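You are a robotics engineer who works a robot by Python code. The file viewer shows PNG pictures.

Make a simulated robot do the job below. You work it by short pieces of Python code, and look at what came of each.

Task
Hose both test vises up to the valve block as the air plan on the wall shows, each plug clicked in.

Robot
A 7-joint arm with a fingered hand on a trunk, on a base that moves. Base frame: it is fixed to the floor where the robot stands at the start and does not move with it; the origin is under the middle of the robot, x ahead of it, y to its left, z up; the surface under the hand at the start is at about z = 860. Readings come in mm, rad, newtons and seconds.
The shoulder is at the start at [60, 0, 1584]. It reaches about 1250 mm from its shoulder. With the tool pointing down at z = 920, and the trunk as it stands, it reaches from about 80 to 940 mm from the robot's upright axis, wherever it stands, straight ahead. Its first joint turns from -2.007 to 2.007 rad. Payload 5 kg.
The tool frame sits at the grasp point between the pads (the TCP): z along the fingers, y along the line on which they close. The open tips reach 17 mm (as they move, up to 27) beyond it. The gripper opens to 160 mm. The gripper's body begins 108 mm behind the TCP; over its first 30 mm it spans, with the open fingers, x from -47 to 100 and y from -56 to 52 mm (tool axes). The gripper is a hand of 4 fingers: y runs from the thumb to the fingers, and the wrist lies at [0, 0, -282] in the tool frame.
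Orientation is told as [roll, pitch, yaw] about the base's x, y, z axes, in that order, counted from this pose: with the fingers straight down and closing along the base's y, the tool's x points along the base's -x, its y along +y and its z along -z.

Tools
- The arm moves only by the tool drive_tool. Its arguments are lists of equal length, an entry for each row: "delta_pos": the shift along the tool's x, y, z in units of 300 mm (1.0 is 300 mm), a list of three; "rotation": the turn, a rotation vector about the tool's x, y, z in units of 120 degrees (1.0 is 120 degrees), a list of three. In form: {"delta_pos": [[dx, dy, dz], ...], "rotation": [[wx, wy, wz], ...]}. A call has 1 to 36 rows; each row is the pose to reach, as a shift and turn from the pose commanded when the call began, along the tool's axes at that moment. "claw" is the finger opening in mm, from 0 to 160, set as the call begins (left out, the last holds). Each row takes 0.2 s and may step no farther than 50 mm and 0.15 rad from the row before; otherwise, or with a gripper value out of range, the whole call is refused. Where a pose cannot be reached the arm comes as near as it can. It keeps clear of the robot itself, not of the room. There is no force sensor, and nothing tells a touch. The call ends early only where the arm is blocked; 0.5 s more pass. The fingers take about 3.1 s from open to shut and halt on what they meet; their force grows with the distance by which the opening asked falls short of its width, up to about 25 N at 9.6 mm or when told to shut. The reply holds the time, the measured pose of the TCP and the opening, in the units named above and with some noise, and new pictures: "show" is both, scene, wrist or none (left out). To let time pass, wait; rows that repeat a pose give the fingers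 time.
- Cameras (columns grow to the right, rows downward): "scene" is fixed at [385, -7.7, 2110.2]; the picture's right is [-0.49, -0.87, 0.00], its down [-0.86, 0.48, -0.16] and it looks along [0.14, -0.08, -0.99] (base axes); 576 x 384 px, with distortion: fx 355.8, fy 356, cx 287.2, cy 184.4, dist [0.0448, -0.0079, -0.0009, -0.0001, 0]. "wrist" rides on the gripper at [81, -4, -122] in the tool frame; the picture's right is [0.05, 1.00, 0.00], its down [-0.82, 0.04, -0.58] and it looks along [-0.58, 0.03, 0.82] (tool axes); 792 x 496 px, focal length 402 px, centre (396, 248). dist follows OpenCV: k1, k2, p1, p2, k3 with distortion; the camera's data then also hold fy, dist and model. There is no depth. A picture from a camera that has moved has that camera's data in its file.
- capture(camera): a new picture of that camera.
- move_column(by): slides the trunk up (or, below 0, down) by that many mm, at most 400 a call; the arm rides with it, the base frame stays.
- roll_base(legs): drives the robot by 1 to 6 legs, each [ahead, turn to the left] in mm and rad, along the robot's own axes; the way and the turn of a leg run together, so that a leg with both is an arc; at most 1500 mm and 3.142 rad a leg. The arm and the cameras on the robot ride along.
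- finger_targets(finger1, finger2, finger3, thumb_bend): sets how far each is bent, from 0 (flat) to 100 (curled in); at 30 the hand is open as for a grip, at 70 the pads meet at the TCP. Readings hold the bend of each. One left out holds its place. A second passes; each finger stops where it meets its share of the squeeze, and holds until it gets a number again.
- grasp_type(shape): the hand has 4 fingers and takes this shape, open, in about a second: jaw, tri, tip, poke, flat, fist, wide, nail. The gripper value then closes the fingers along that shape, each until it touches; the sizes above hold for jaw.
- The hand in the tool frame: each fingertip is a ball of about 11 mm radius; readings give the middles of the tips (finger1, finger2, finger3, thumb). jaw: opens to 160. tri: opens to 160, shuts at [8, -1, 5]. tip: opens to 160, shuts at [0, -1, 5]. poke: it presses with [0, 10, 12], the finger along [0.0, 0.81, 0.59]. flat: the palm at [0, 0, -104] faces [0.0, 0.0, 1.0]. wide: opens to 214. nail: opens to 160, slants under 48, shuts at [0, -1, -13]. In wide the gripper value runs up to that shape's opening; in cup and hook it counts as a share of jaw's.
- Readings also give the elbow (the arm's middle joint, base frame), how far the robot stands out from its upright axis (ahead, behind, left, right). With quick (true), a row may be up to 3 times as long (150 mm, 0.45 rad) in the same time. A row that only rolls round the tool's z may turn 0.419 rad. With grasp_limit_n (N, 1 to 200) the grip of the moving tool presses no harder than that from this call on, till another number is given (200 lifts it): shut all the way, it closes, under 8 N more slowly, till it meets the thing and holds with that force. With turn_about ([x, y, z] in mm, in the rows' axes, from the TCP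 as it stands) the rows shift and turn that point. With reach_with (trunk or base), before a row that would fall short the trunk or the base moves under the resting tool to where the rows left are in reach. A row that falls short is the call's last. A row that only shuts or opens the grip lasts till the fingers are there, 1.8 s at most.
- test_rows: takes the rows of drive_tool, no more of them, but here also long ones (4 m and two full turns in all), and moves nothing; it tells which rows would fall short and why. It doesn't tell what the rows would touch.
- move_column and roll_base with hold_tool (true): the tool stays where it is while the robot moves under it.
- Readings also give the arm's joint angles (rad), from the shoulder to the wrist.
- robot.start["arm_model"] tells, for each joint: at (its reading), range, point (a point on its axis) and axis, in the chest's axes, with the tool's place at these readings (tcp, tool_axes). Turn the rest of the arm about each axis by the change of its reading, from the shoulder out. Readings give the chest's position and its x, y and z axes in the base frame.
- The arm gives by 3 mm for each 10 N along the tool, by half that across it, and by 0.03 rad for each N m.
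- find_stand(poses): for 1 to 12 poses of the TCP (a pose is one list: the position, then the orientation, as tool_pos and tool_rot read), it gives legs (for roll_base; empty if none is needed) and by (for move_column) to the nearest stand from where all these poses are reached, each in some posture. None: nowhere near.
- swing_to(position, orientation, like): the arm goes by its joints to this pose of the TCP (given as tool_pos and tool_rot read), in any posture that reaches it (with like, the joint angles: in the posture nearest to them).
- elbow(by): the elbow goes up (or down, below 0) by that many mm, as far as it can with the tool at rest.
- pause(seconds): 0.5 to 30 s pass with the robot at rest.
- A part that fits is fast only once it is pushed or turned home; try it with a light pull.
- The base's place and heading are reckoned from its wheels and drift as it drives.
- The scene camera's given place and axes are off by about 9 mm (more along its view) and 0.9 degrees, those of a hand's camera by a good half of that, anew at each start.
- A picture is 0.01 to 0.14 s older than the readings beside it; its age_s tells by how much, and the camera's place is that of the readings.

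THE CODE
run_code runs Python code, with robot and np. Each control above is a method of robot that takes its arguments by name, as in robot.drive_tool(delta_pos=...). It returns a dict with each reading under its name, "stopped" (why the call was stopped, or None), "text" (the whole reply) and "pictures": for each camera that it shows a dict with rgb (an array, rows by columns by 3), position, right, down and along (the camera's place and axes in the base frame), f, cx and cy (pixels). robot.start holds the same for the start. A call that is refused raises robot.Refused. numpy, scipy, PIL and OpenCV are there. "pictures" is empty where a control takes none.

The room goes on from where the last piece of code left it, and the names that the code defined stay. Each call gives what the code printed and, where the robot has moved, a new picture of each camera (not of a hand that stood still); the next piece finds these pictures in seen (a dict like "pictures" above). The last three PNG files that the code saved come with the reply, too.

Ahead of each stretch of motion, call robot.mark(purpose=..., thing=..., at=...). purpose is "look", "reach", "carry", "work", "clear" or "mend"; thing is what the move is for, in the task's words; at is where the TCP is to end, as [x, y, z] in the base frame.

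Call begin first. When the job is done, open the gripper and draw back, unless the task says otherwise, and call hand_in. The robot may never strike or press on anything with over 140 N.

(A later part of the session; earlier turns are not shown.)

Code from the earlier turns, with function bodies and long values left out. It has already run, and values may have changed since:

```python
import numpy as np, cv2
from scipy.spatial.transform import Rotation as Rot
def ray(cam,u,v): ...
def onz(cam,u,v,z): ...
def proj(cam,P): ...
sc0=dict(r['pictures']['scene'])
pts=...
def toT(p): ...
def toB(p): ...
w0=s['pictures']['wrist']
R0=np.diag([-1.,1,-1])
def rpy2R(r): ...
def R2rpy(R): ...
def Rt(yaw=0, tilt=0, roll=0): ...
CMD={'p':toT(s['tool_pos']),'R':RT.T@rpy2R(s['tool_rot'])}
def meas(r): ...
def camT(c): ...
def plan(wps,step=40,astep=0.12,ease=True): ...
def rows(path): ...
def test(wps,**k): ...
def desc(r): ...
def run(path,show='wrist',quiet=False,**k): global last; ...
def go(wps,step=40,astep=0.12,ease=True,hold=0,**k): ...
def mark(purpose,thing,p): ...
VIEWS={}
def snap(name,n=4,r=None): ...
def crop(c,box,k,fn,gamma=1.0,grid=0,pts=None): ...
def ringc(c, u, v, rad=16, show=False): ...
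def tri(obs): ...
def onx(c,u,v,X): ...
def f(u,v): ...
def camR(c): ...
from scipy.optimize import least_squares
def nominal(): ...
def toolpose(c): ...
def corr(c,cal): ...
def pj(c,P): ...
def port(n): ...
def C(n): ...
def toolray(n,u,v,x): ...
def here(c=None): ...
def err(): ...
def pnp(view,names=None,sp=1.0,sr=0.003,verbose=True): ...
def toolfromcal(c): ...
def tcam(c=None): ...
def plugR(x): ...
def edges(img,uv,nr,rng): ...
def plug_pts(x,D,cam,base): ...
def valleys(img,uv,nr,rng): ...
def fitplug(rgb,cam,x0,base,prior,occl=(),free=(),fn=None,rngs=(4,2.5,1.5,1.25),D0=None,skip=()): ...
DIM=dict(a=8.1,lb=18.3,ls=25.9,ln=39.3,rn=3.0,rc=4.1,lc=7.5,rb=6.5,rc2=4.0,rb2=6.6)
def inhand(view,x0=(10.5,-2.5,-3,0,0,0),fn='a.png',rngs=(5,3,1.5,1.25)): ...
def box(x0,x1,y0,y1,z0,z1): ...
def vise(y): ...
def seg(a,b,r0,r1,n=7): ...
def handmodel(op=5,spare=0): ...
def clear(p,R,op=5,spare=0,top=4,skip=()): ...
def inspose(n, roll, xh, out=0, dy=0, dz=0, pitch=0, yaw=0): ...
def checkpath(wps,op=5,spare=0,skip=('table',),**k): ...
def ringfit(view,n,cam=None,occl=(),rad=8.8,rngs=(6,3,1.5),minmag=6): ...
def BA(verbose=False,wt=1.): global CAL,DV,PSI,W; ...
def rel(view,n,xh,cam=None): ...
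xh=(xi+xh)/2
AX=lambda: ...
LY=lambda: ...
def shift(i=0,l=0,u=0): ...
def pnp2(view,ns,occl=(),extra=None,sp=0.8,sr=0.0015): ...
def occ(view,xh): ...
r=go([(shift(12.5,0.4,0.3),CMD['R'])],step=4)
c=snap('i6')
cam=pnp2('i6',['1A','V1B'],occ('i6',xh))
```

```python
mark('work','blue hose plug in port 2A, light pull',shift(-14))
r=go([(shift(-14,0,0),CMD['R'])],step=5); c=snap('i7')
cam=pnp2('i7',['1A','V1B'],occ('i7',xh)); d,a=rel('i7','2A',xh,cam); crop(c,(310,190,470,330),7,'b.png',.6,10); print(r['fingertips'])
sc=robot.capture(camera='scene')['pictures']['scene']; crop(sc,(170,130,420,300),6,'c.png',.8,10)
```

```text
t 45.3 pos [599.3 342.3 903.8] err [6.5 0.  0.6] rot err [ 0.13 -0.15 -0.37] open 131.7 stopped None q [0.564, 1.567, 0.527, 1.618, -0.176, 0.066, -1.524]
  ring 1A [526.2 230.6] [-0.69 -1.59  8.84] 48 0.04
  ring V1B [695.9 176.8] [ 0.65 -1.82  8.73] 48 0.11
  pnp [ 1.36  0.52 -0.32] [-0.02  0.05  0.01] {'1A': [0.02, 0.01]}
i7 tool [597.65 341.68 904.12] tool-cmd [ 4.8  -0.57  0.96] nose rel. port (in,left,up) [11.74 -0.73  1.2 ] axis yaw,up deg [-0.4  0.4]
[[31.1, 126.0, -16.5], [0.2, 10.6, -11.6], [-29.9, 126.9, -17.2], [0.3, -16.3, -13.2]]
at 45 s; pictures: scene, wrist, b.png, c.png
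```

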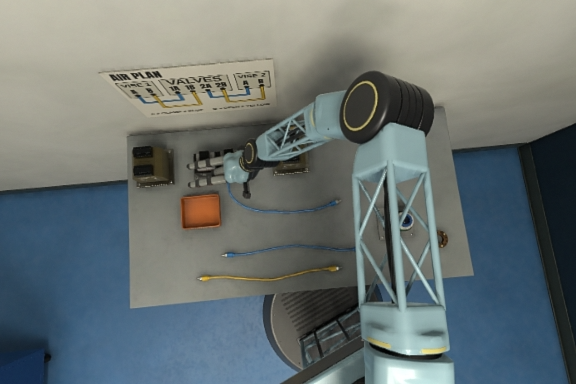

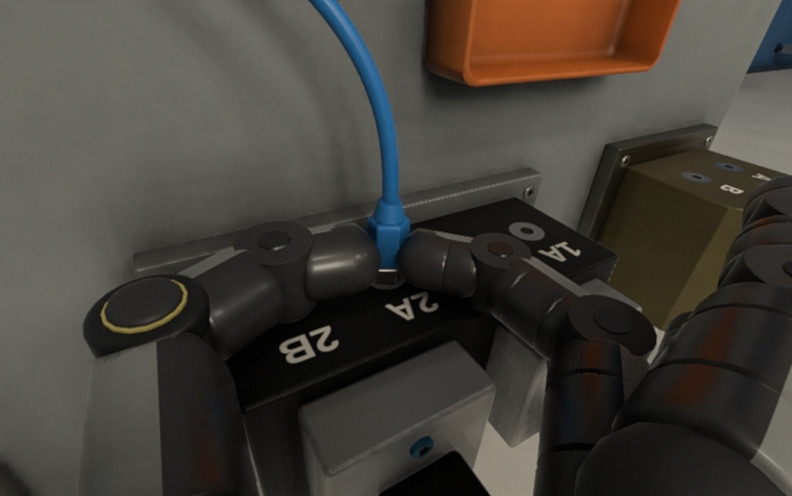

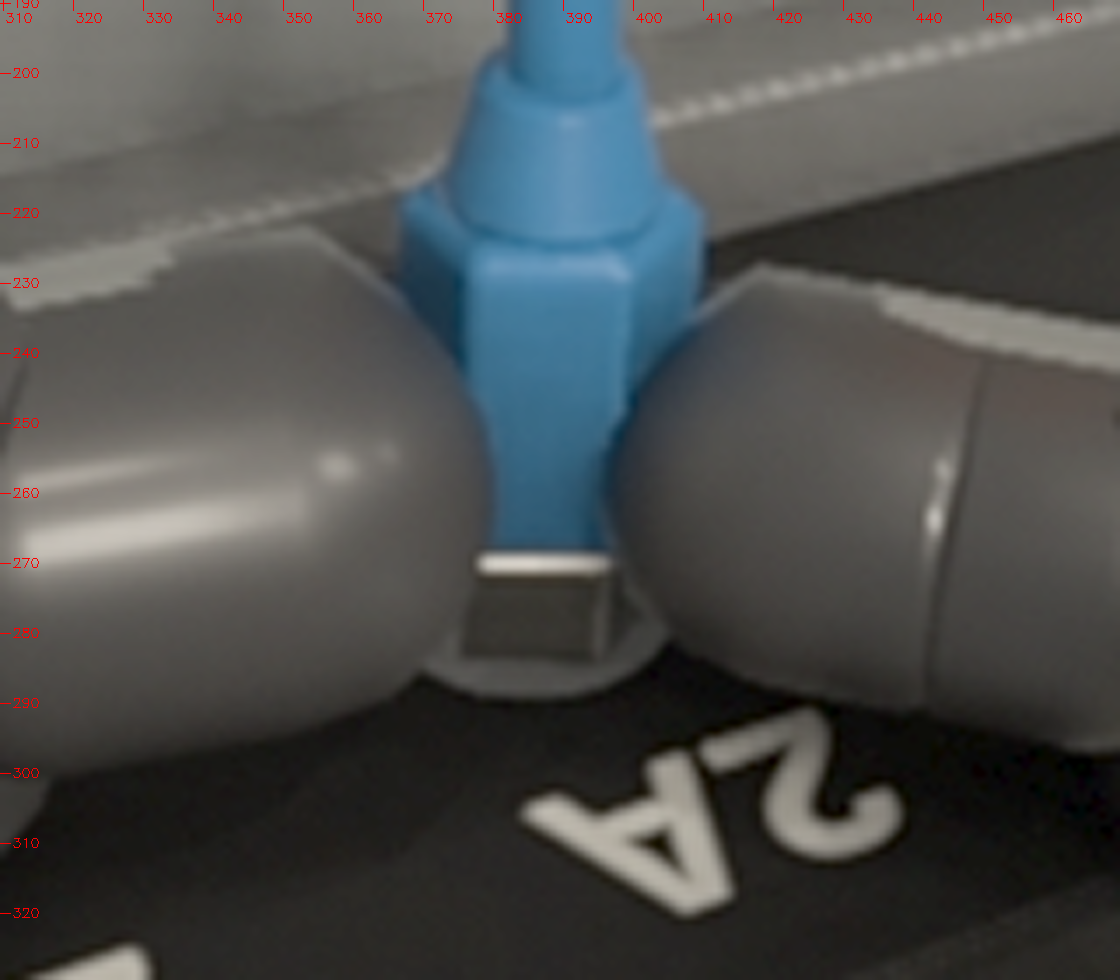

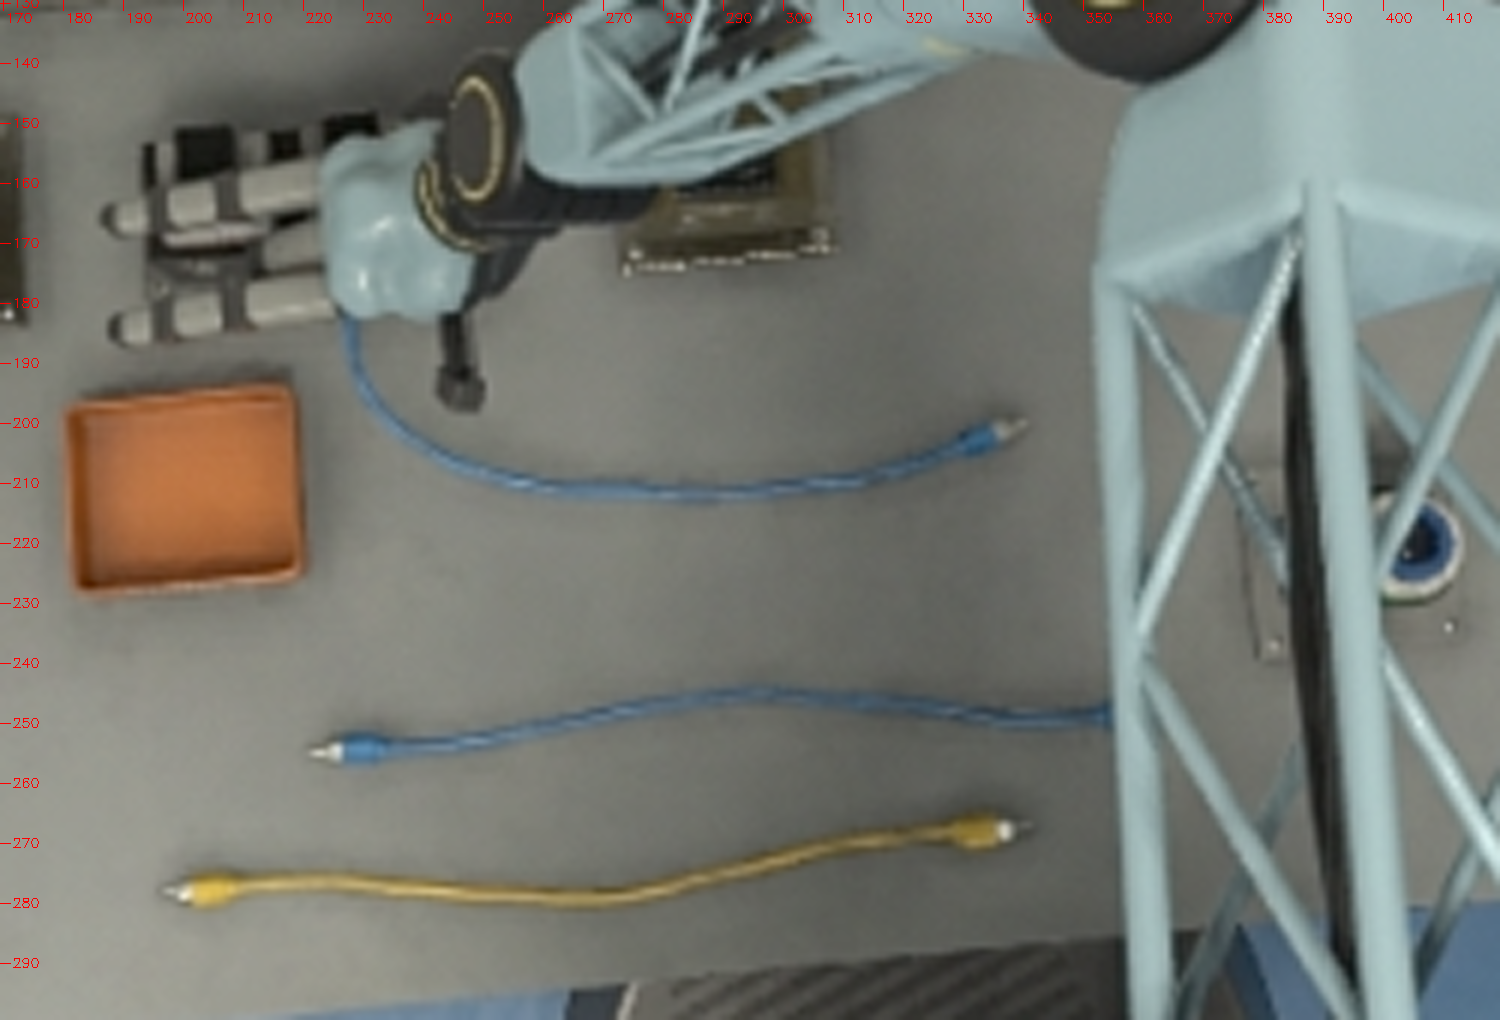

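```python
SC=camT(sc0)
b1L=onz(C('n5'),718.5,86,868); print('b1L',b1L.round(1))
SOB=[(port('v1sFL'),(139.0,184.2)),(port('v1sFR'),(170.8,181.7)),(port('vbsFL'),(196.5,177.7)),(port('vbsFR'),(249.8,173.6)),(port('vbsBR'),(248.2,154.3)),(port('v2sFL'),(275.5,171.9)),(port('v2sFR'),(306.3,168.9)),(np.array([540.8,297.5,868]),(241.7,194.2)),(b1L,(229.3,254.2)),(onz(corr(camT(w0),CAL),341,113.5,868),(411.3,117.7)),(onz(corr(camT(w0),CAL),232,90,860),(444.7,107))]
def fitscene():
    global SCC
    def res(x):
        c=corr(SC,x); return np.r_[x[:3]/9,x[3:]/.016,np.concatenate([(proj(c,X)-uv)/.5 for X,uv in SOB])]
    sol=least_squares(res,np.zeros(6),x_scale=[1,1,1,.001,.001,.001],loss='soft_l1'); SCC=corr(SC,sol.x); print(sol.x.round(3),(sol.fun[6:]*.5).round(1))
fitscene()
def sxy(u,v,z=867): return onz(SCC,u,v,z)
for k,(u,v) in pts.items(): print(k,sxy((u+.5)/3-.5,(v+.5)/3-.5,860 if k[0] in 'tv' else 867).round(0),end='; ')
a_,b_=sxy(329.5,203.8),sxy(339.5,200.2); print('\nb2R',a_.round(1),b_.round(1),np.degrees(np.arctan2(*(b_-a_)[1::-1])))
```

```text
b1L [335.2 355.5 868. ]
[19.641 -4.962 -3.466 -0.001 -0.019 -0.007] [-0.   0.5 -0.2 -0.  -0.1  0.2  0.2 -0.8  0.3 -0.7 -0.  -0.2  0.3 -0.2  0.4 -0.  -0.5  0.5  0.2  0.6 -1.  -0.1]
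tFL [189. 697. 860.]; tFR [ 205. -461.  860.]; tBL [792. 704. 860.]; tBR [ 799. -458.  860.]; y1L [264. 448. 867.]; y1R [262.   0. 867.]; b1L [335. 355. 867.]; b1R [320. -86. 867.]; b2L [541. 304. 867.]; b2R [ 549. -136.  867.]; y2L [767. 100. 867.]; y2R [ 768. -333.  867.]; v1FL [598. 672. 860.]; v1FR [599. 539. 860.]; v1BR [730. 539. 860.]; vbFL [608. 467. 860.]; vbFR [607. 255. 860.]; vbBR [699. 254. 860.]; v2FL [599. 183. 860.]; v2FR [602.  52. 860.]; v2BL [733. 183. 860.]; trFL [434. 514. 860.]; trFR [435. 380. 860.]; trBL [553. 517. 860.]; trBR [552. 379. 860.]; reg [ 396. -230.  867.]; 
b2R [481.2  -6.9 867. ] [490.9 -43.1 867. ] -74.94836070071999
at 45 s; pictures: none, as the robot has not moved
```

```python
def pickpose(rear,yaw,z=858.5,roll=0,s_=7.0,yoff=2.5):
    R=Rt(yaw,0,roll); d=np.array([np.cos(np.radians(yaw)),np.sin(np.radians(yaw)),0]); l=np.array([-d[1],d[0],0])
    p=np.array([rear[0],rear[1],z])+d*s_+l*yoff; return p,R
for yw,ro in [(-75,0),(-78,0),(-80,0),(-75,3),(-78,2)]:
    print(yw,ro,clear(*pickpose((481.5,-8),yw,roll=ro),op=28,skip=('table',)))
mark('clear','blue hose plug in port 2A',shift(3))
r=go([(shift(3),CMD['R'])],claw=20,grasp_limit_n=200,hold=2); print(r['shape'],r['fingertips'],r['bend'])
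```

```text
-75 0 [(-2.6, 'f1', 'V2plate'), (17.9, 'f1', 'V2body'), (24.5, 'f1', 'V2b2'), (31.3, 'f1', 'V2b3')]
-78 0 [(1.2, 'f1', 'V2plate'), (21.1, 'f1', 'V2body'), (28.5, 'f1', 'V2b2'), (35.8, 'f1', 'V2b3')]
-80 0 [(4.9, 'f1', 'V2plate'), (23.9, 'f1', 'V2body'), (31.6, 'f1', 'V2b2'), (39.1, 'f1', 'V2b3')]
-75 3 [(2.0, 'f1', 'V2plate'), (18.7, 'f1', 'V2body'), (25.2, 'f1', 'V2b2'), (31.9, 'f1', 'V2b3')]
-78 2 [(3.2, 'f1', 'V2plate'), (21.5, 'f1', 'V2body'), (28.8, 'f1', 'V2b2'), (36.1, 'f1', 'V2b3')]
t 46.5 pos [596.1 344.6 903.2] err [0.2 2.4 0. ] rot err [-0.05  0.01  0.21] open 15.4 stopped None q [0.56, 1.567, 0.527, 1.614, -0.178, 0.077, -1.525]
nail [[30.8, 126.1, -15.7], [0.2, 17.9, -11.2], [-30.6, 126.0, -16.5], [0.0, -24.2, -13.4]] [1.0, 71.0, 0.0, 54.0]
at 46 s; pictures: scene, wrist
```

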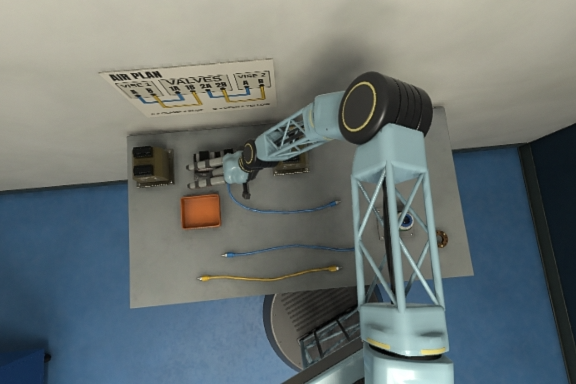

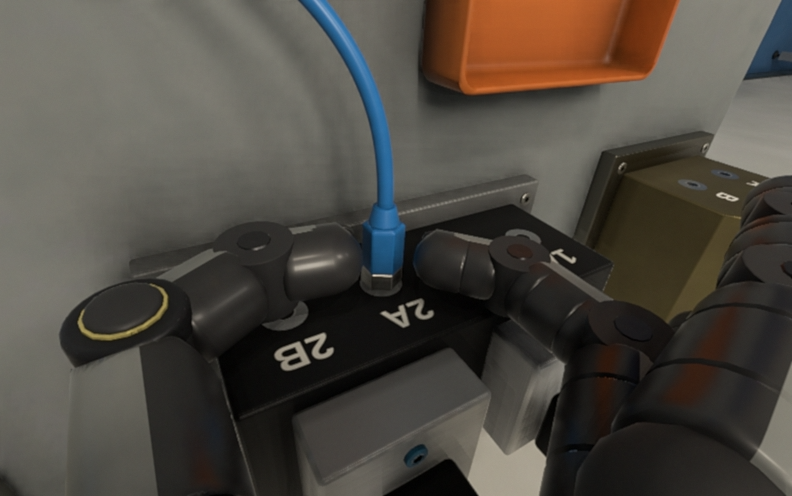

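```python
def away(d=35,back=14): return (CMD['p']-CMD['R'][:,2]*d-AX()*back,CMD['R'])
hp,hR=pickpose((481.5,-8),-77,z=884,roll=1)
wp=[away(),([525,215,965],Rt(-18,0,18)),([486,20,940],Rt(-68,0,4)),(hp,hR)]
checkpath(wp,op=28); print(test(wp))
mark('reach','blue hose, second plug',hp)
r=go(wp,claw=28,step=38); print(r['fingertips'],r['bend']); c=snap('k1'); crop(c,(280,130,520,320),5,'b.png',.6,10)
```

```text
clearance [(0.4, ('f3', 'V2jaw')), (6.0, ('thumb', 'vb')), (9.5, ('f2', 'vb')), (11.4, ('f3', 'V2b3')), (12.2, ('f1', 'V2body'))]
every row is in reach
fingertips at the last pose, as now bent (base frame): [[567.0, -205.0, 903.0], [456.0, -214.0, 896.0], [555.0, -264.0, 903.0], [414.0, -206.0, 897.0]]
t 50.0 pos [484.2 -11.4 883.2] err [-1.3  2.9 -0.8] rot err [ 0.07  0.22 -0.13] open 27.8 stopped None q [0.726, 1.421, 0.192, 1.99, 0.59, -0.33, -1.068]
[[30.1, 124.8, -14.2], [0.4, 24.4, -10.8], [-30.3, 125.4, -14.1], [-0.5, -27.0, -13.8]] [2.0, 68.0, 1.0, 53.0]
at 50 s; pictures: scene, wrist, b.png
```

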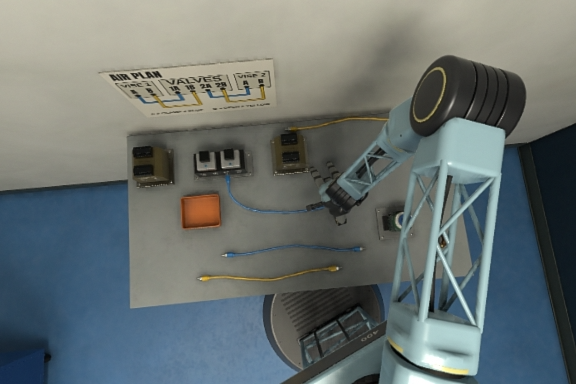

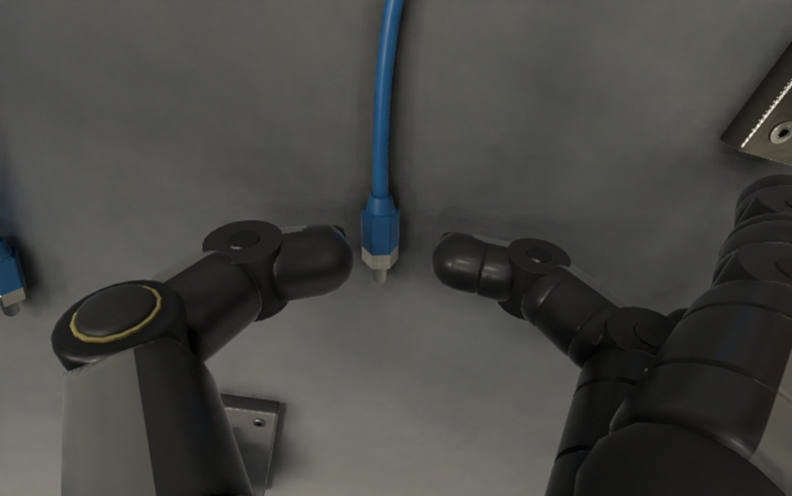

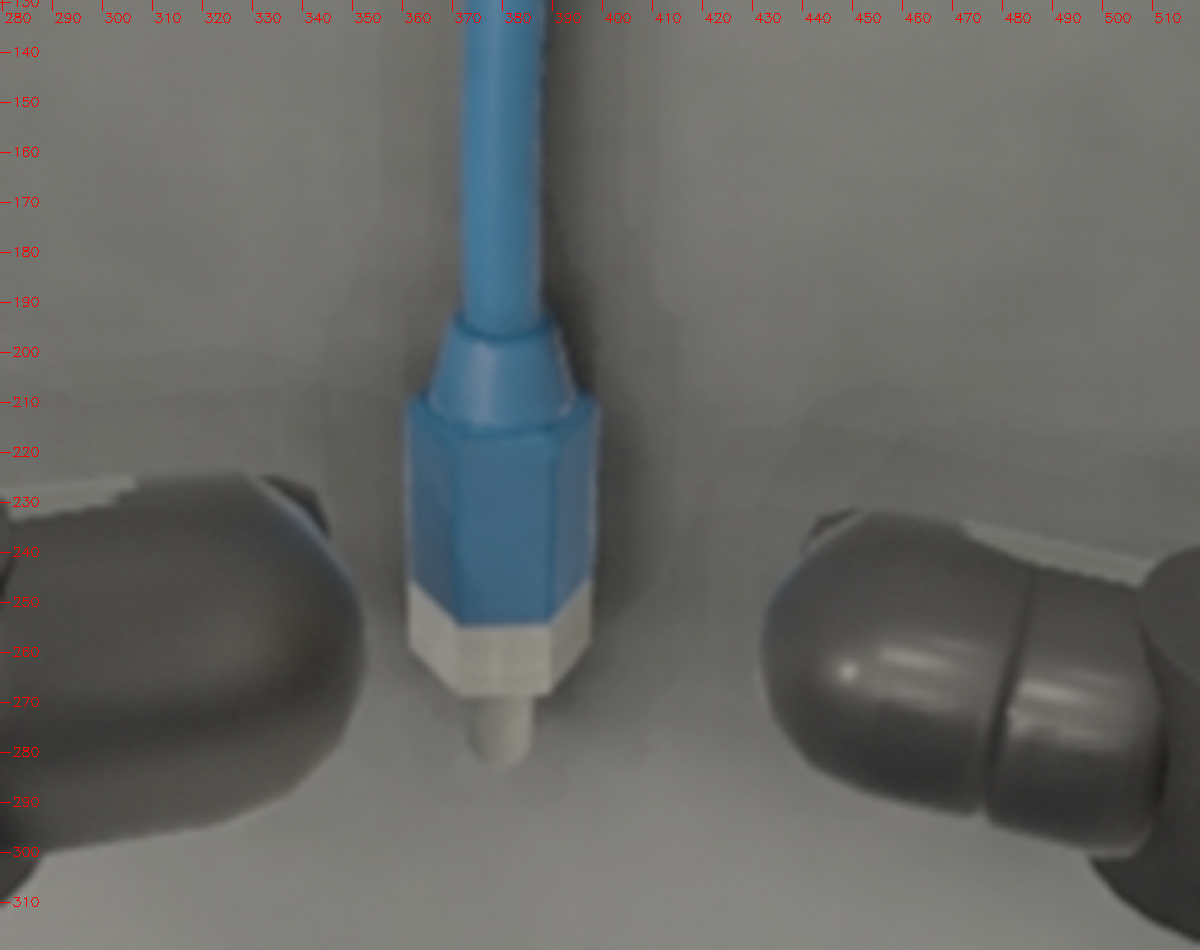

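```python
def onbench(view,uv,yaw=None,fn='a.png',z=866.3):
    c=C(view); p,R=toolpose(VIEWS[view]); q=onz(c,*uv,z)
    y0=np.degrees(np.arctan2(-R[1,0],-R[0,0])) if yaw is None else yaw
    tp=pj(c,p+VIEWS[view]['tips']@R.T)
    x,D,sd=fitplug(c['rgb'],c,[*q,0,0,0],Rot.from_euler('z',y0,degrees=True).as_matrix(),np.array([6,6,1.5,12,2,8]),occl=[(*tp[1],33),(*tp[3],38)],fn=fn,rngs=(5,3,1.5,1.25))
    print('plug rear',x[:3].round(1),'roll,pitch',x[3:5].round(1),'yaw',round(y0+x[5],1),'tool',p.round(1),'tool-cmd',(p-CMD['p']).round(1),'in tool',(R.T@(x[:3]-p)).round(1))
    return x[:3],y0+x[5],p
q,yw,p=onbench('k1',(380,209))
def descend(q,yw,p,roll=0,s_=7.5,z=858.5,name='k2'):
    tp,tR=pickpose(q,yw,z=z,roll=roll,s_=s_); off=p-CMD['p']; off[2]=0; tp=tp-off
    print('clear',clear(tp+off,tR,op=28,skip=('table',)))
    r=go([(tp+[0,0,9],tR),(tp,tR)],step=9); c=snap(name)
    return r
mark('reach','blue hose, second plug',pickpose(q,yw)[0])
r=descend(q,yw,p,roll=1); x2=inhand('k2',(7.5,-2.5,-8,0,0,0))
```

```text
plug rear [478.2  -7.9 867.5] roll,pitch [-2.6  0.3] yaw -76.1 tool [484.6 -12.6 882.9] tool-cmd [-0.9  1.7 -1.1] in tool [ 5.9 -5.5 15.4]
clear [(1.6, 'f1', 'V2plate'), (21.6, 'f1', 'V2body'), (28.1, 'f1', 'V2b2'), (34.9, 'f1', 'V2b3')]
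t 51.1 pos [483.4 -16.6 858.2] err [ 0.1 -0.3 -0.3] rot err [-0.05  0.19 -0.18] open 27.9 stopped None q [0.728, 1.468, 0.183, 1.946, 0.564, -0.33, -1.07]
k2 rear [ 8.78 -2.55 -8.4 ] roll,pitch,yaw [-3.4 -0.2  0.3] sd [0.34 0.04 0.47 0.53 0.34 0.13] tip [-30.91  -2.31  -8.55]
at 51 s; pictures: scene, wrist, a.png
```

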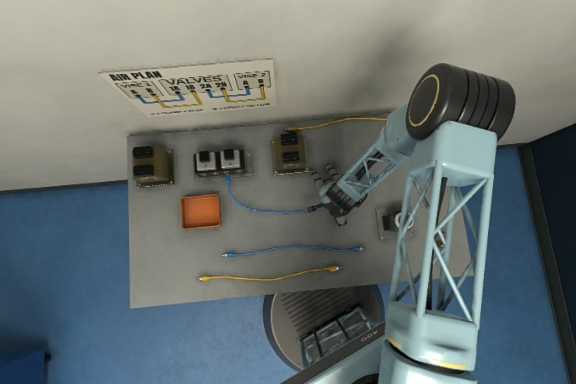

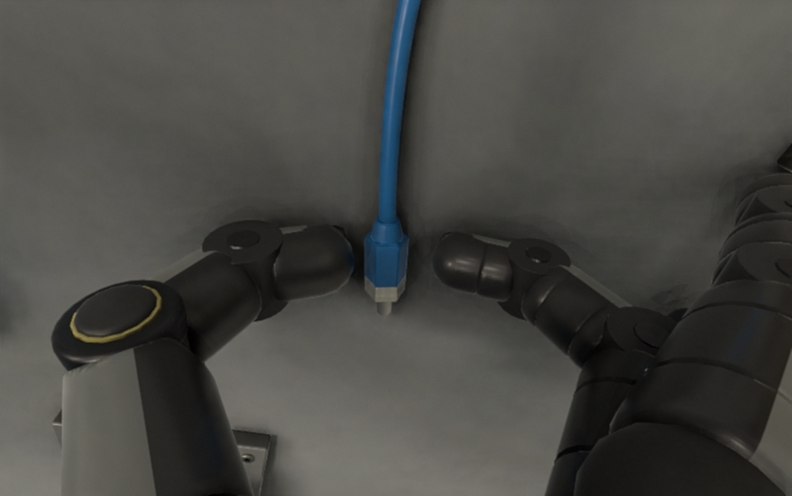

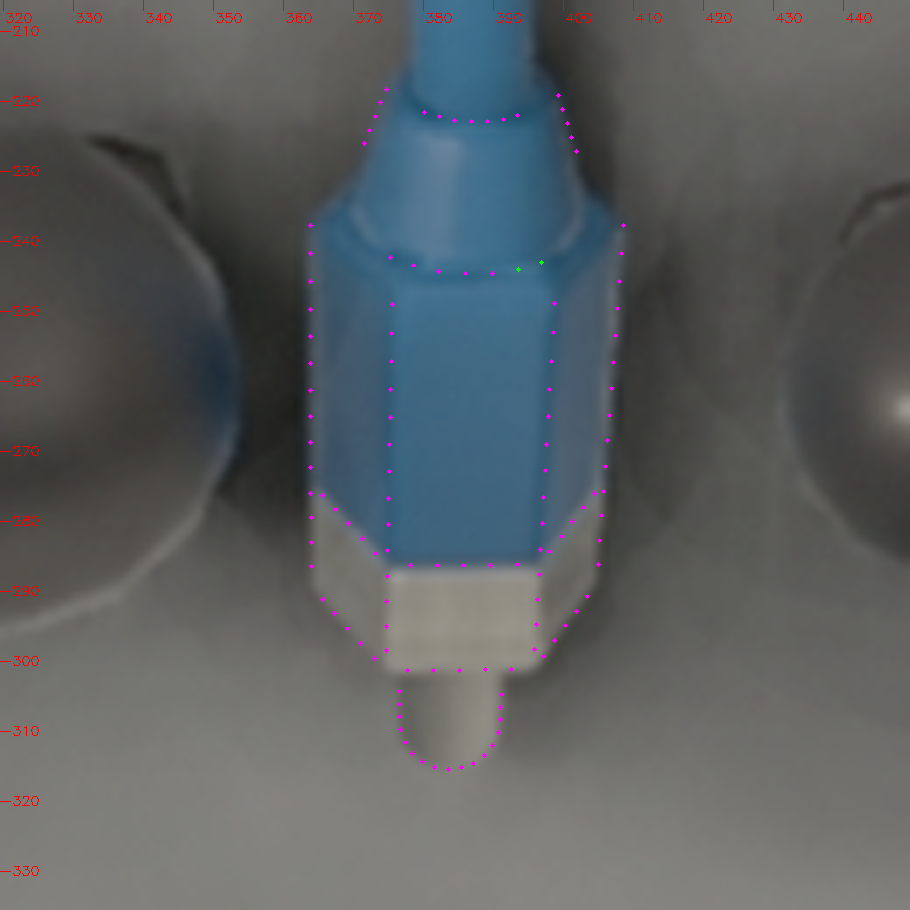

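```python
def grip_lift(thing,h=28,name='k3'):
    mark('reach',thing,CMD['p']); r=go([(CMD['p'],CMD['R'])],claw=0,grasp_limit_n=10,show=None); print(r['fingertips'],r['bend'])
    if r['opening']<4.5: print('NOT HELD?'); return r
    mark('carry',thing,CMD['p']+[0,0,h]); r=go([(CMD['p']+[0,0,h],CMD['R'])],step=8); print(r['fingertips'],r['bend']); snap(name); return r
r=grip_lift('blue hose, second plug'); xh=inhand('k3',(8.8,-2,-2,0,-2,0))
```

```text
t 51.8 pos [483.6 -16.8 858.1] err [ 0.3 -0.5 -0.4] rot err [-0.05  0.19 -0.18] open 16.5 stopped None q [0.728, 1.468, 0.183, 1.946, 0.565, -0.332, -1.07]
[[30.1, 124.8, -14.2], [-0.5, 17.6, -11.6], [-30.3, 125.4, -14.1], [0.7, -22.3, -13.6]] [2.0, 72.0, 1.0, 57.0]
t 53.4 pos [482.8 -16.5 885.8] err [-0.5 -0.2 -0.7] rot err [-0.05  0.19 -0.18] open 5.2 stopped None q [0.726, 1.412, 0.185, 2.002, 0.564, -0.33, -1.058]
[[30.0, 100.9, 2.4], [-0.1, 11.7, -12.1], [-30.7, 100.8, 1.9], [0.0, -17.8, -13.6]] [22.0, 74.0, 21.0, 58.0]
k3 rear [ 8.18 -2.91 -2.99] roll,pitch,yaw [-2.4 -1.2  0.5] sd [0.68 0.09 0.97 1.27 0.62 0.19] tip [-31.51  -2.56  -3.85]
at 53 s; pictures: scene, wrist, a.png
```

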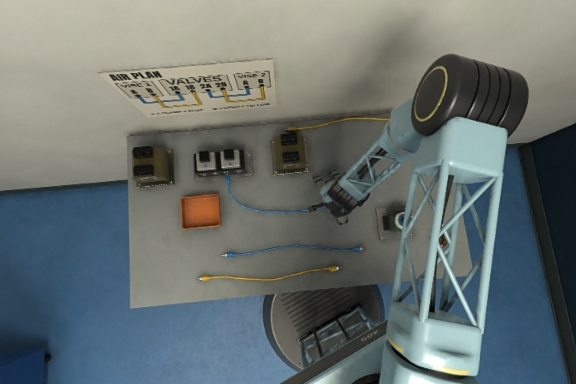

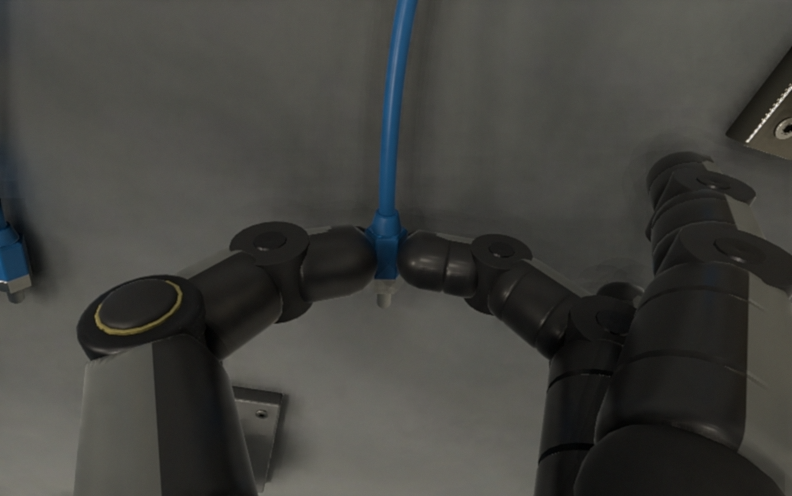

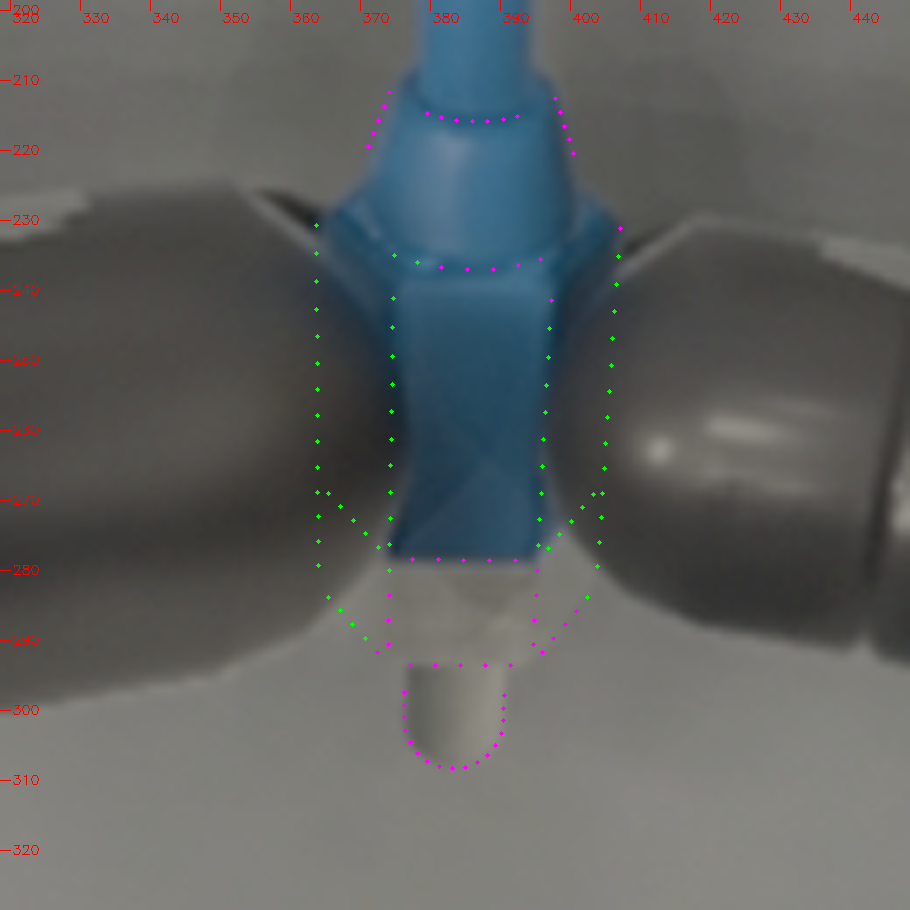

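```python
def safe(wps,op=5,spare=0,lim=3,skip=('table',)):
    worst={}
    for p,R in plan(wps,step=10,astep=.04,ease=False):
        for d,a,b in clear(p,R,op,spare,top=6,skip=skip): worst[(a,b)]=min(worst.get((a,b),99),d)
    w=sorted((d,k) for k,d in worst.items())[:4]; t=test(wps).split('\n')[0]; print('clearance',w,t); return w[0][0]>=lim and t.startswith('every row')
for ro in(0,10,15): print(ro,[clear(*inspose('V2A',ro,xh),spare=sp,top=3) for sp in(0,1)])
pp,RR=inspose('V2A',10,xh,out=20)
wp=[([492,25,915],Rt(-55,0,3)),([530,120,915],Rt(-10,0,8)),(pp,RR)]
if safe(wp,spare=1) and safe(wp,spare=0):
    mark('carry','blue hose plug to vise 2 port A',pp)
    r=go(wp,step=28,astep=0.12,claw=0,grasp_limit_n=25); print(r['fingertips'],r['bend']); c=snap('j1'); xi=inhand('j1',xh); crop(c,(270,170,510,420),4,'b.png',.6,10)
```

```text
0 [[(-2.6, 'f3', 'vb'), (2.7, 'thumb', 'V2jaw'), (2.8, 'thumb', 'V2b2')], [(2.7, 'thumb', 'V2jaw'), (2.8, 'thumb', 'V2b2'), (3.8, 'thumb', 'V2b3')]]
10 [[(1.3, 'f3', 'vb'), (2.4, 'thumb', 'V2body'), (3.4, 'thumb', 'V2b2')], [(2.4, 'thumb', 'V2body'), (3.4, 'thumb', 'V2b2'), (4.4, 'thumb', 'V2b3')]]
15 [[(2.4, 'thumb', 'V2body'), (4.0, 'thumb', 'V2b2'), (4.7, 'thumb', 'V2b3')], [(2.4, 'thumb', 'V2body'), (4.0, 'thumb', 'V2b2'), (4.7, 'thumb', 'V2b3')]]
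clearance [(8.7, ('palm', 'V2jaw')), (20.1, ('f3', 'V2body')), (20.3, ('f3', 'V2b2')), (20.7, ('f3', 'V2b3'))] every row is in reach
clearance [(-3.7, ('f3', 'V2body')), (-3.1, ('f3', 'V2b2')), (-2.3, ('f3', 'V2b3')), (0.1, ('f3', 'V2jaw'))] every row is in reach
at 53 s; pictures: scene, wrist
```

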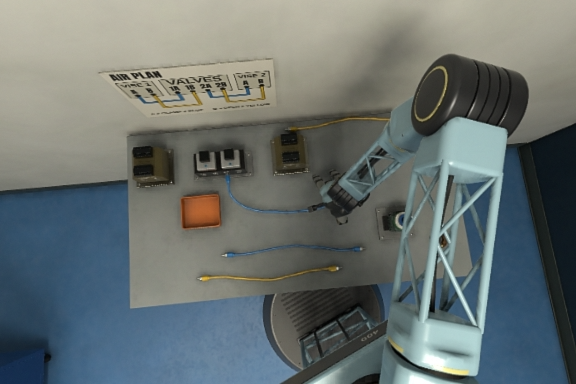

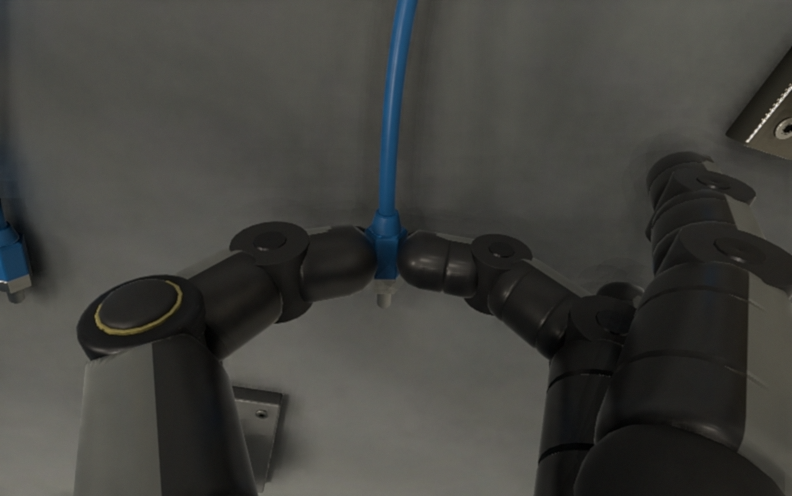

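```python
pp,RR=inspose('V2A',8,xh,out=20)
wp=[([475,25,912],Rt(-55,0,3)),([505,110,912],Rt(-12,0,7)),([545,138,906],Rt(0,0,8)),(pp,RR)]
if safe(wp,spare=1) and safe(wp,spare=0,lim=0):
    mark('carry','blue hose plug to vise 2 port A',pp)
    r=go(wp,step=28,astep=0.12,claw=0,grasp_limit_n=25); print(r['fingertips'],r['bend']); c=snap('j1'); xi=inhand('j1',xh); crop(c,(270,170,510,420),4,'b.png',.6,10)
```

```text
clearance [(10.3, ('palm', 'V2jaw')), (22.5, ('thumb', 'V2body')), (22.8, ('thumb', 'V2b2')), (23.6, ('thumb', 'V2b3'))] every row is in reach
clearance [(2.1, ('f3', 'vb')), (10.3, ('palm', 'V2jaw')), (12.8, ('f3', 'V2body')), (14.2, ('f3', 'V2b2'))] every row is in reach
t 56.7 pos [577.8 144.6 901. ] err [-0.4  1.9 -0.4] rot err [ 0.03  0.02 -0.32] open 3.2 stopped None q [0.401, 1.374, 0.143, 1.787, 0.021, -0.002, -1.545]
[[30.3, 95.6, 4.9], [-0.9, 11.2, -10.8], [-30.2, 95.0, 6.1], [0.0, -17.8, -13.6]] [26.0, 74.0, 27.0, 58.0]
j1 rear [ 5.19 -2.53  1.11] roll,pitch,yaw [-1.7 -4.5 -0.1] sd [0.77 0.09 1.06 1.26 0.79 0.21] tip [-34.39  -2.59  -2.  ]
at 57 s; pictures: scene, wrist, a.png, b.png
```

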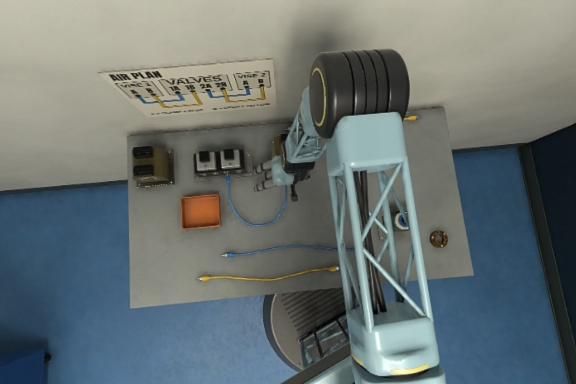

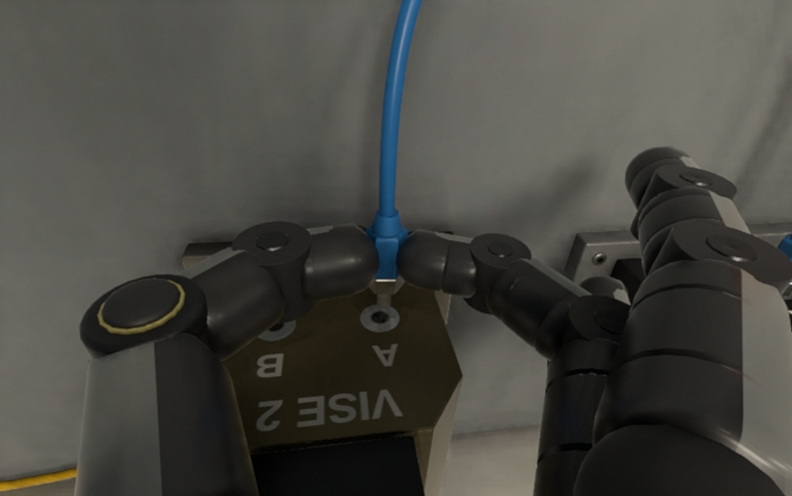

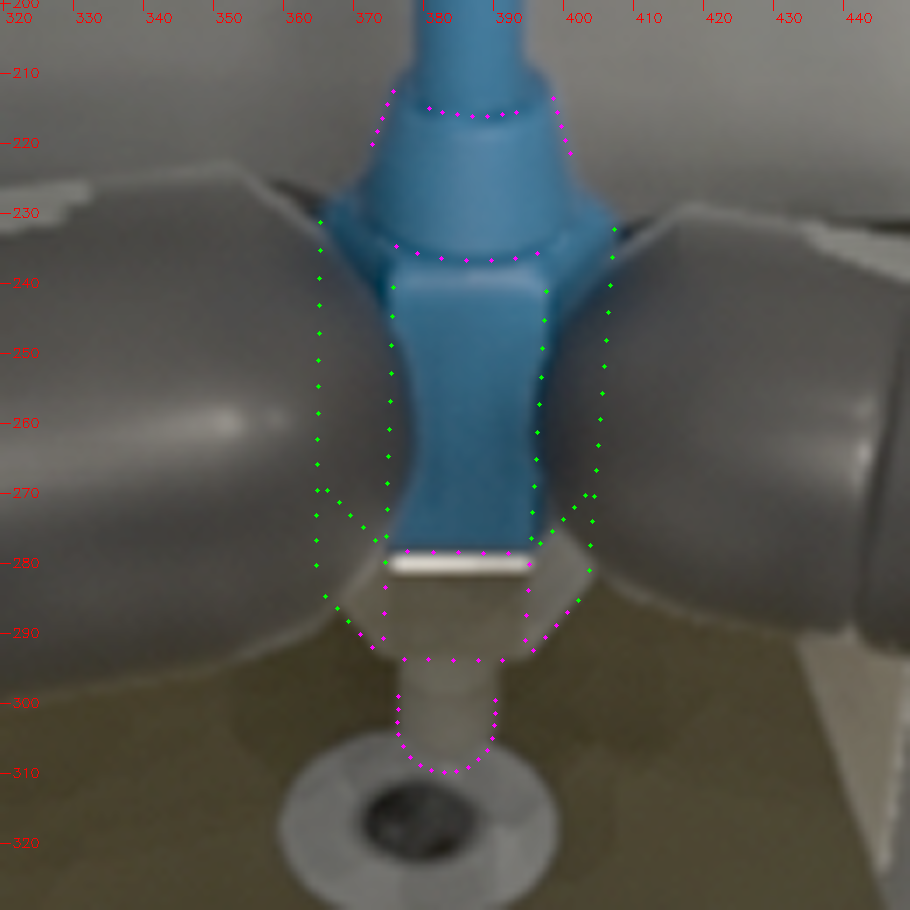

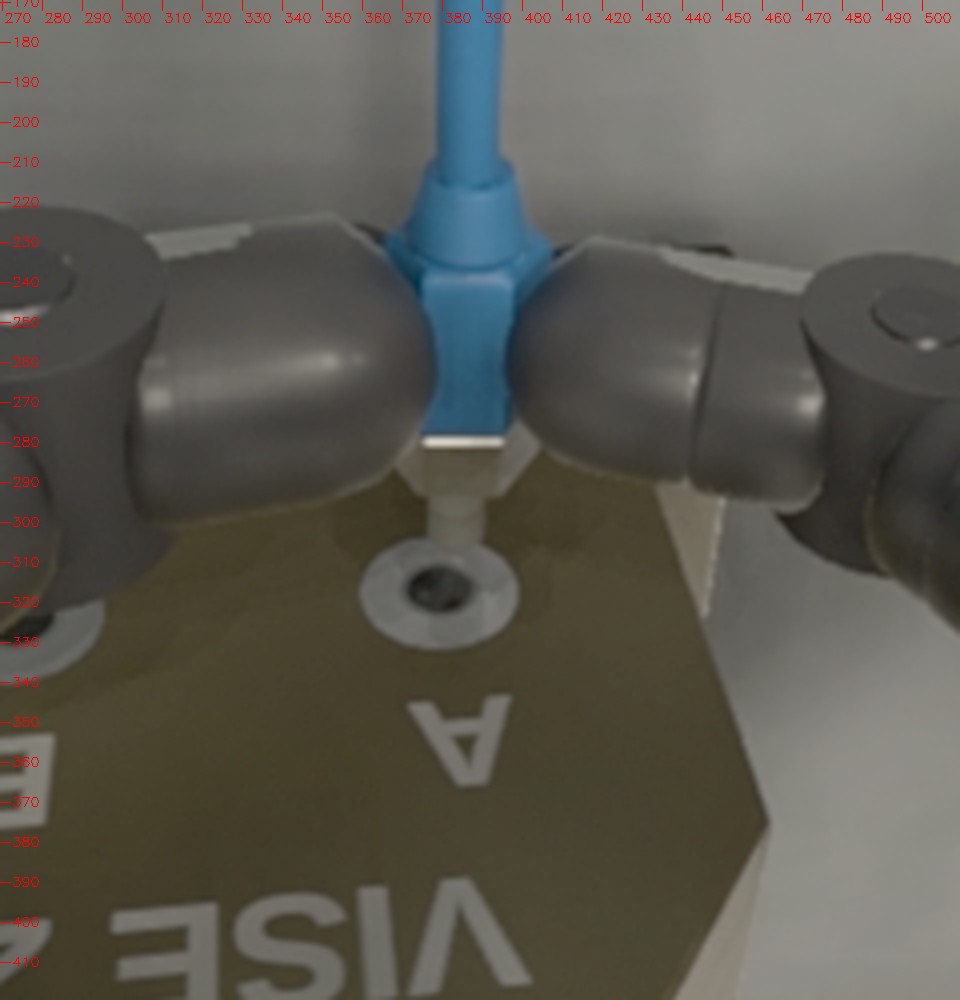

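```python
def inhand2(view,x0,fn='a.png',zs=0.3,rngs=(4,2.5,1.5,1.25),skip=()):
    c=VIEWS[view]; tc=tcam(); tp=pj(tc,[[0,11.5,-11],[0,-17,-13.4]]); occ_=[(*tp[0],32),(*tp[1],37)]
    x0=np.array(x0,float); x0[2]=-2.0
    x,D,sd=fitplug(c['rgb'],tc,x0,R0,np.array([4,3,zs,10,6,6]),occl=occ_,fn=fn,rngs=rngs,skip=skip)
    Rp=R0@plugR(x); tip=x[:3]+Rp[:,0]*DIM['ln']; print(view,'rear',x[:3].round(2),'roll,pitch,yaw',x[3:].round(1),'tip',tip.round(2)); return x
for v,x0 in [('n6',(12,-2,-2,0,-2,0)),('i1',(12,-2,-2,0,-2,0)),('k3',xh)]: inhand2(v,x0,fn=None)
xh=inhand2('j1',xh,fn=None)
crop(VIEWS['j1'],(170,215,640,450),4,'b.png',.6,10)
cam=pnp2('j1',['V2A','V2B'],occ('j1',xh)); d,a=rel('j1','V2A',xh,cam)
print({n:pj(cam,port(n)).round(1) for n in ['vbsFR','vpFR0','v2pFR0','v2pFL0','vbFRb']})
```

```text
n6 rear [12.2  -1.9  -1.96] roll,pitch,yaw [-1.1 -1.9  0.1] tip [-27.48  -1.85  -3.3 ]
i1 rear [12.32 -1.86 -1.92] roll,pitch,yaw [-0.5 -2.3 -0. ] tip [-27.35  -1.86  -3.48]
k3 rear [ 7.55 -2.89 -2.08] roll,pitch,yaw [-2.5 -1.8  0.5] tip [-32.13  -2.56  -3.3 ]
j1 rear [ 7.39 -2.53 -1.89] roll,pitch,yaw [-1.2 -2.1 -0. ] tip [-32.28  -2.54  -3.36]
  ring V2A [379.4 317.1] [ 0.17 -1.73  8.72] 40 0.02
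  ring V2B [274.7 325.1] [-0.1  -1.8   8.72] 21 0.02
  pnp [ 0.02  1.08 -0.29] [-0.03 -0.   -0.01] {'V2A': [0.04, -0.02], 'V2B': [-0.03, 0.09]}
j1 tool [578.7  144.43 901.37] tool-cmd [ 0.5   1.7  -0.04] nose rel. port (in,left,up) [-5.33  1.63 -0.52] axis yaw,up deg [-0.9  0.8]
{'vbsFR': array([599. , 258.4]), 'vpFR0': array([576.1, 231.8]), 'v2pFR0': array([187. , 244.1]), 'v2pFL0': array([451.4, 231.4]), 'vbFRb': array([616.8, 257.2])}
at 57 s; pictures: b.png
```

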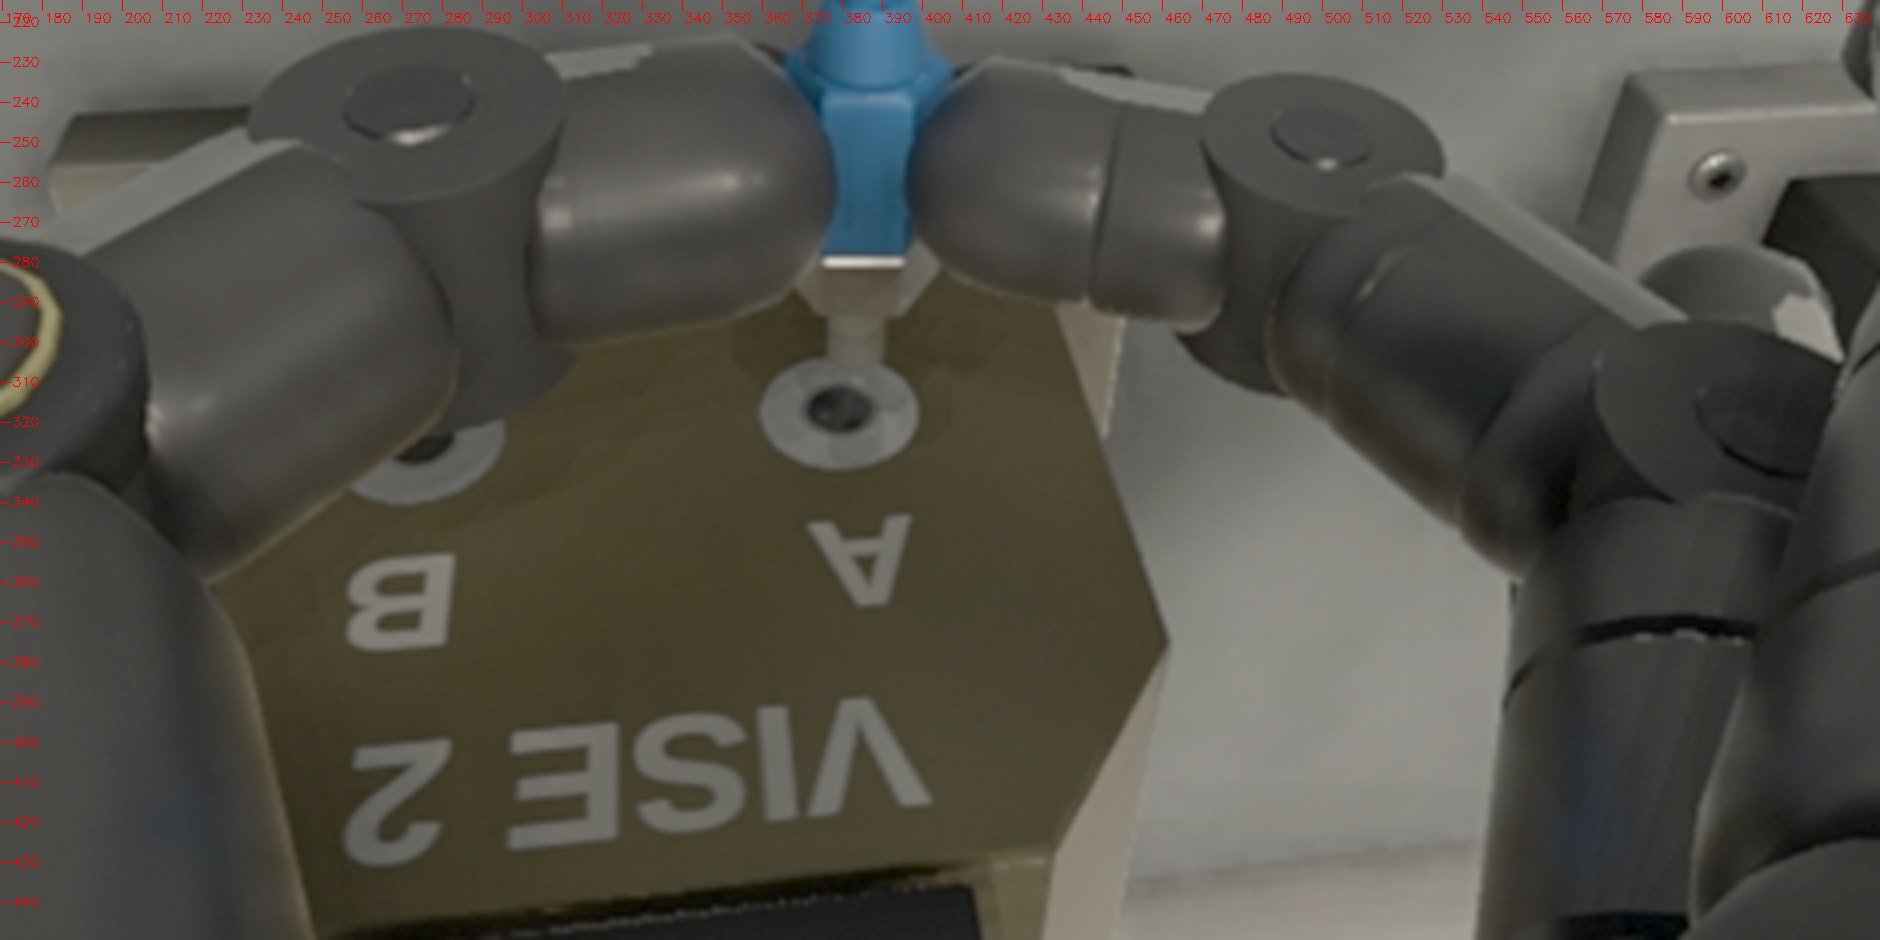

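```python
mark('work','blue hose plug into vise 2 port A',shift(19,-1.6,.4))
r=go([(shift(2.5,-1.6,0.4),CMD['R']),(shift(11.5,-1.6,0.4),CMD['R'])],step=3); c=snap('j2')
cam=pnp2('j2',['V2A','V2B'],occ('j2',xh)); d,a=rel('j2','V2A',xh,cam); crop(c,(310,200,470,340),6,'b.png',.6,10); print(r['fingertips'])
```

```text
t 58.0 pos [585.7 140.7 901.1] err [-4.  -0.6 -0.7] rot err [ 0.03  0.08 -0.32] open 3.2 stopped None q [0.41, 1.375, 0.143, 1.772, 0.014, 0.016, -1.546]
  ring V2A [389.5 305.1] [ 0.5  -1.11  8.71] 37 0.02
  ring V2B [283.3 312.5] [ 0.22 -1.34  8.79] 12 0.03
  pnp [-0.3   0.68 -0.09] [-0.02 -0.01  0.  ] {'V2A': [-0.02, 0.05]}
j2 tool [585.18 140.24 901.66] tool-cmd [-4.54 -1.04 -0.16] nose rel. port (in,left,up) [ 1.1  -2.68 -0.31] axis yaw,up deg [-1.   0.7]
[[30.3, 95.6, 4.9], [-0.9, 11.2, -10.8], [-30.2, 95.0, 6.1], [0.0, -17.8, -13.6]]
at 58 s; pictures: scene, wrist, b.png
```

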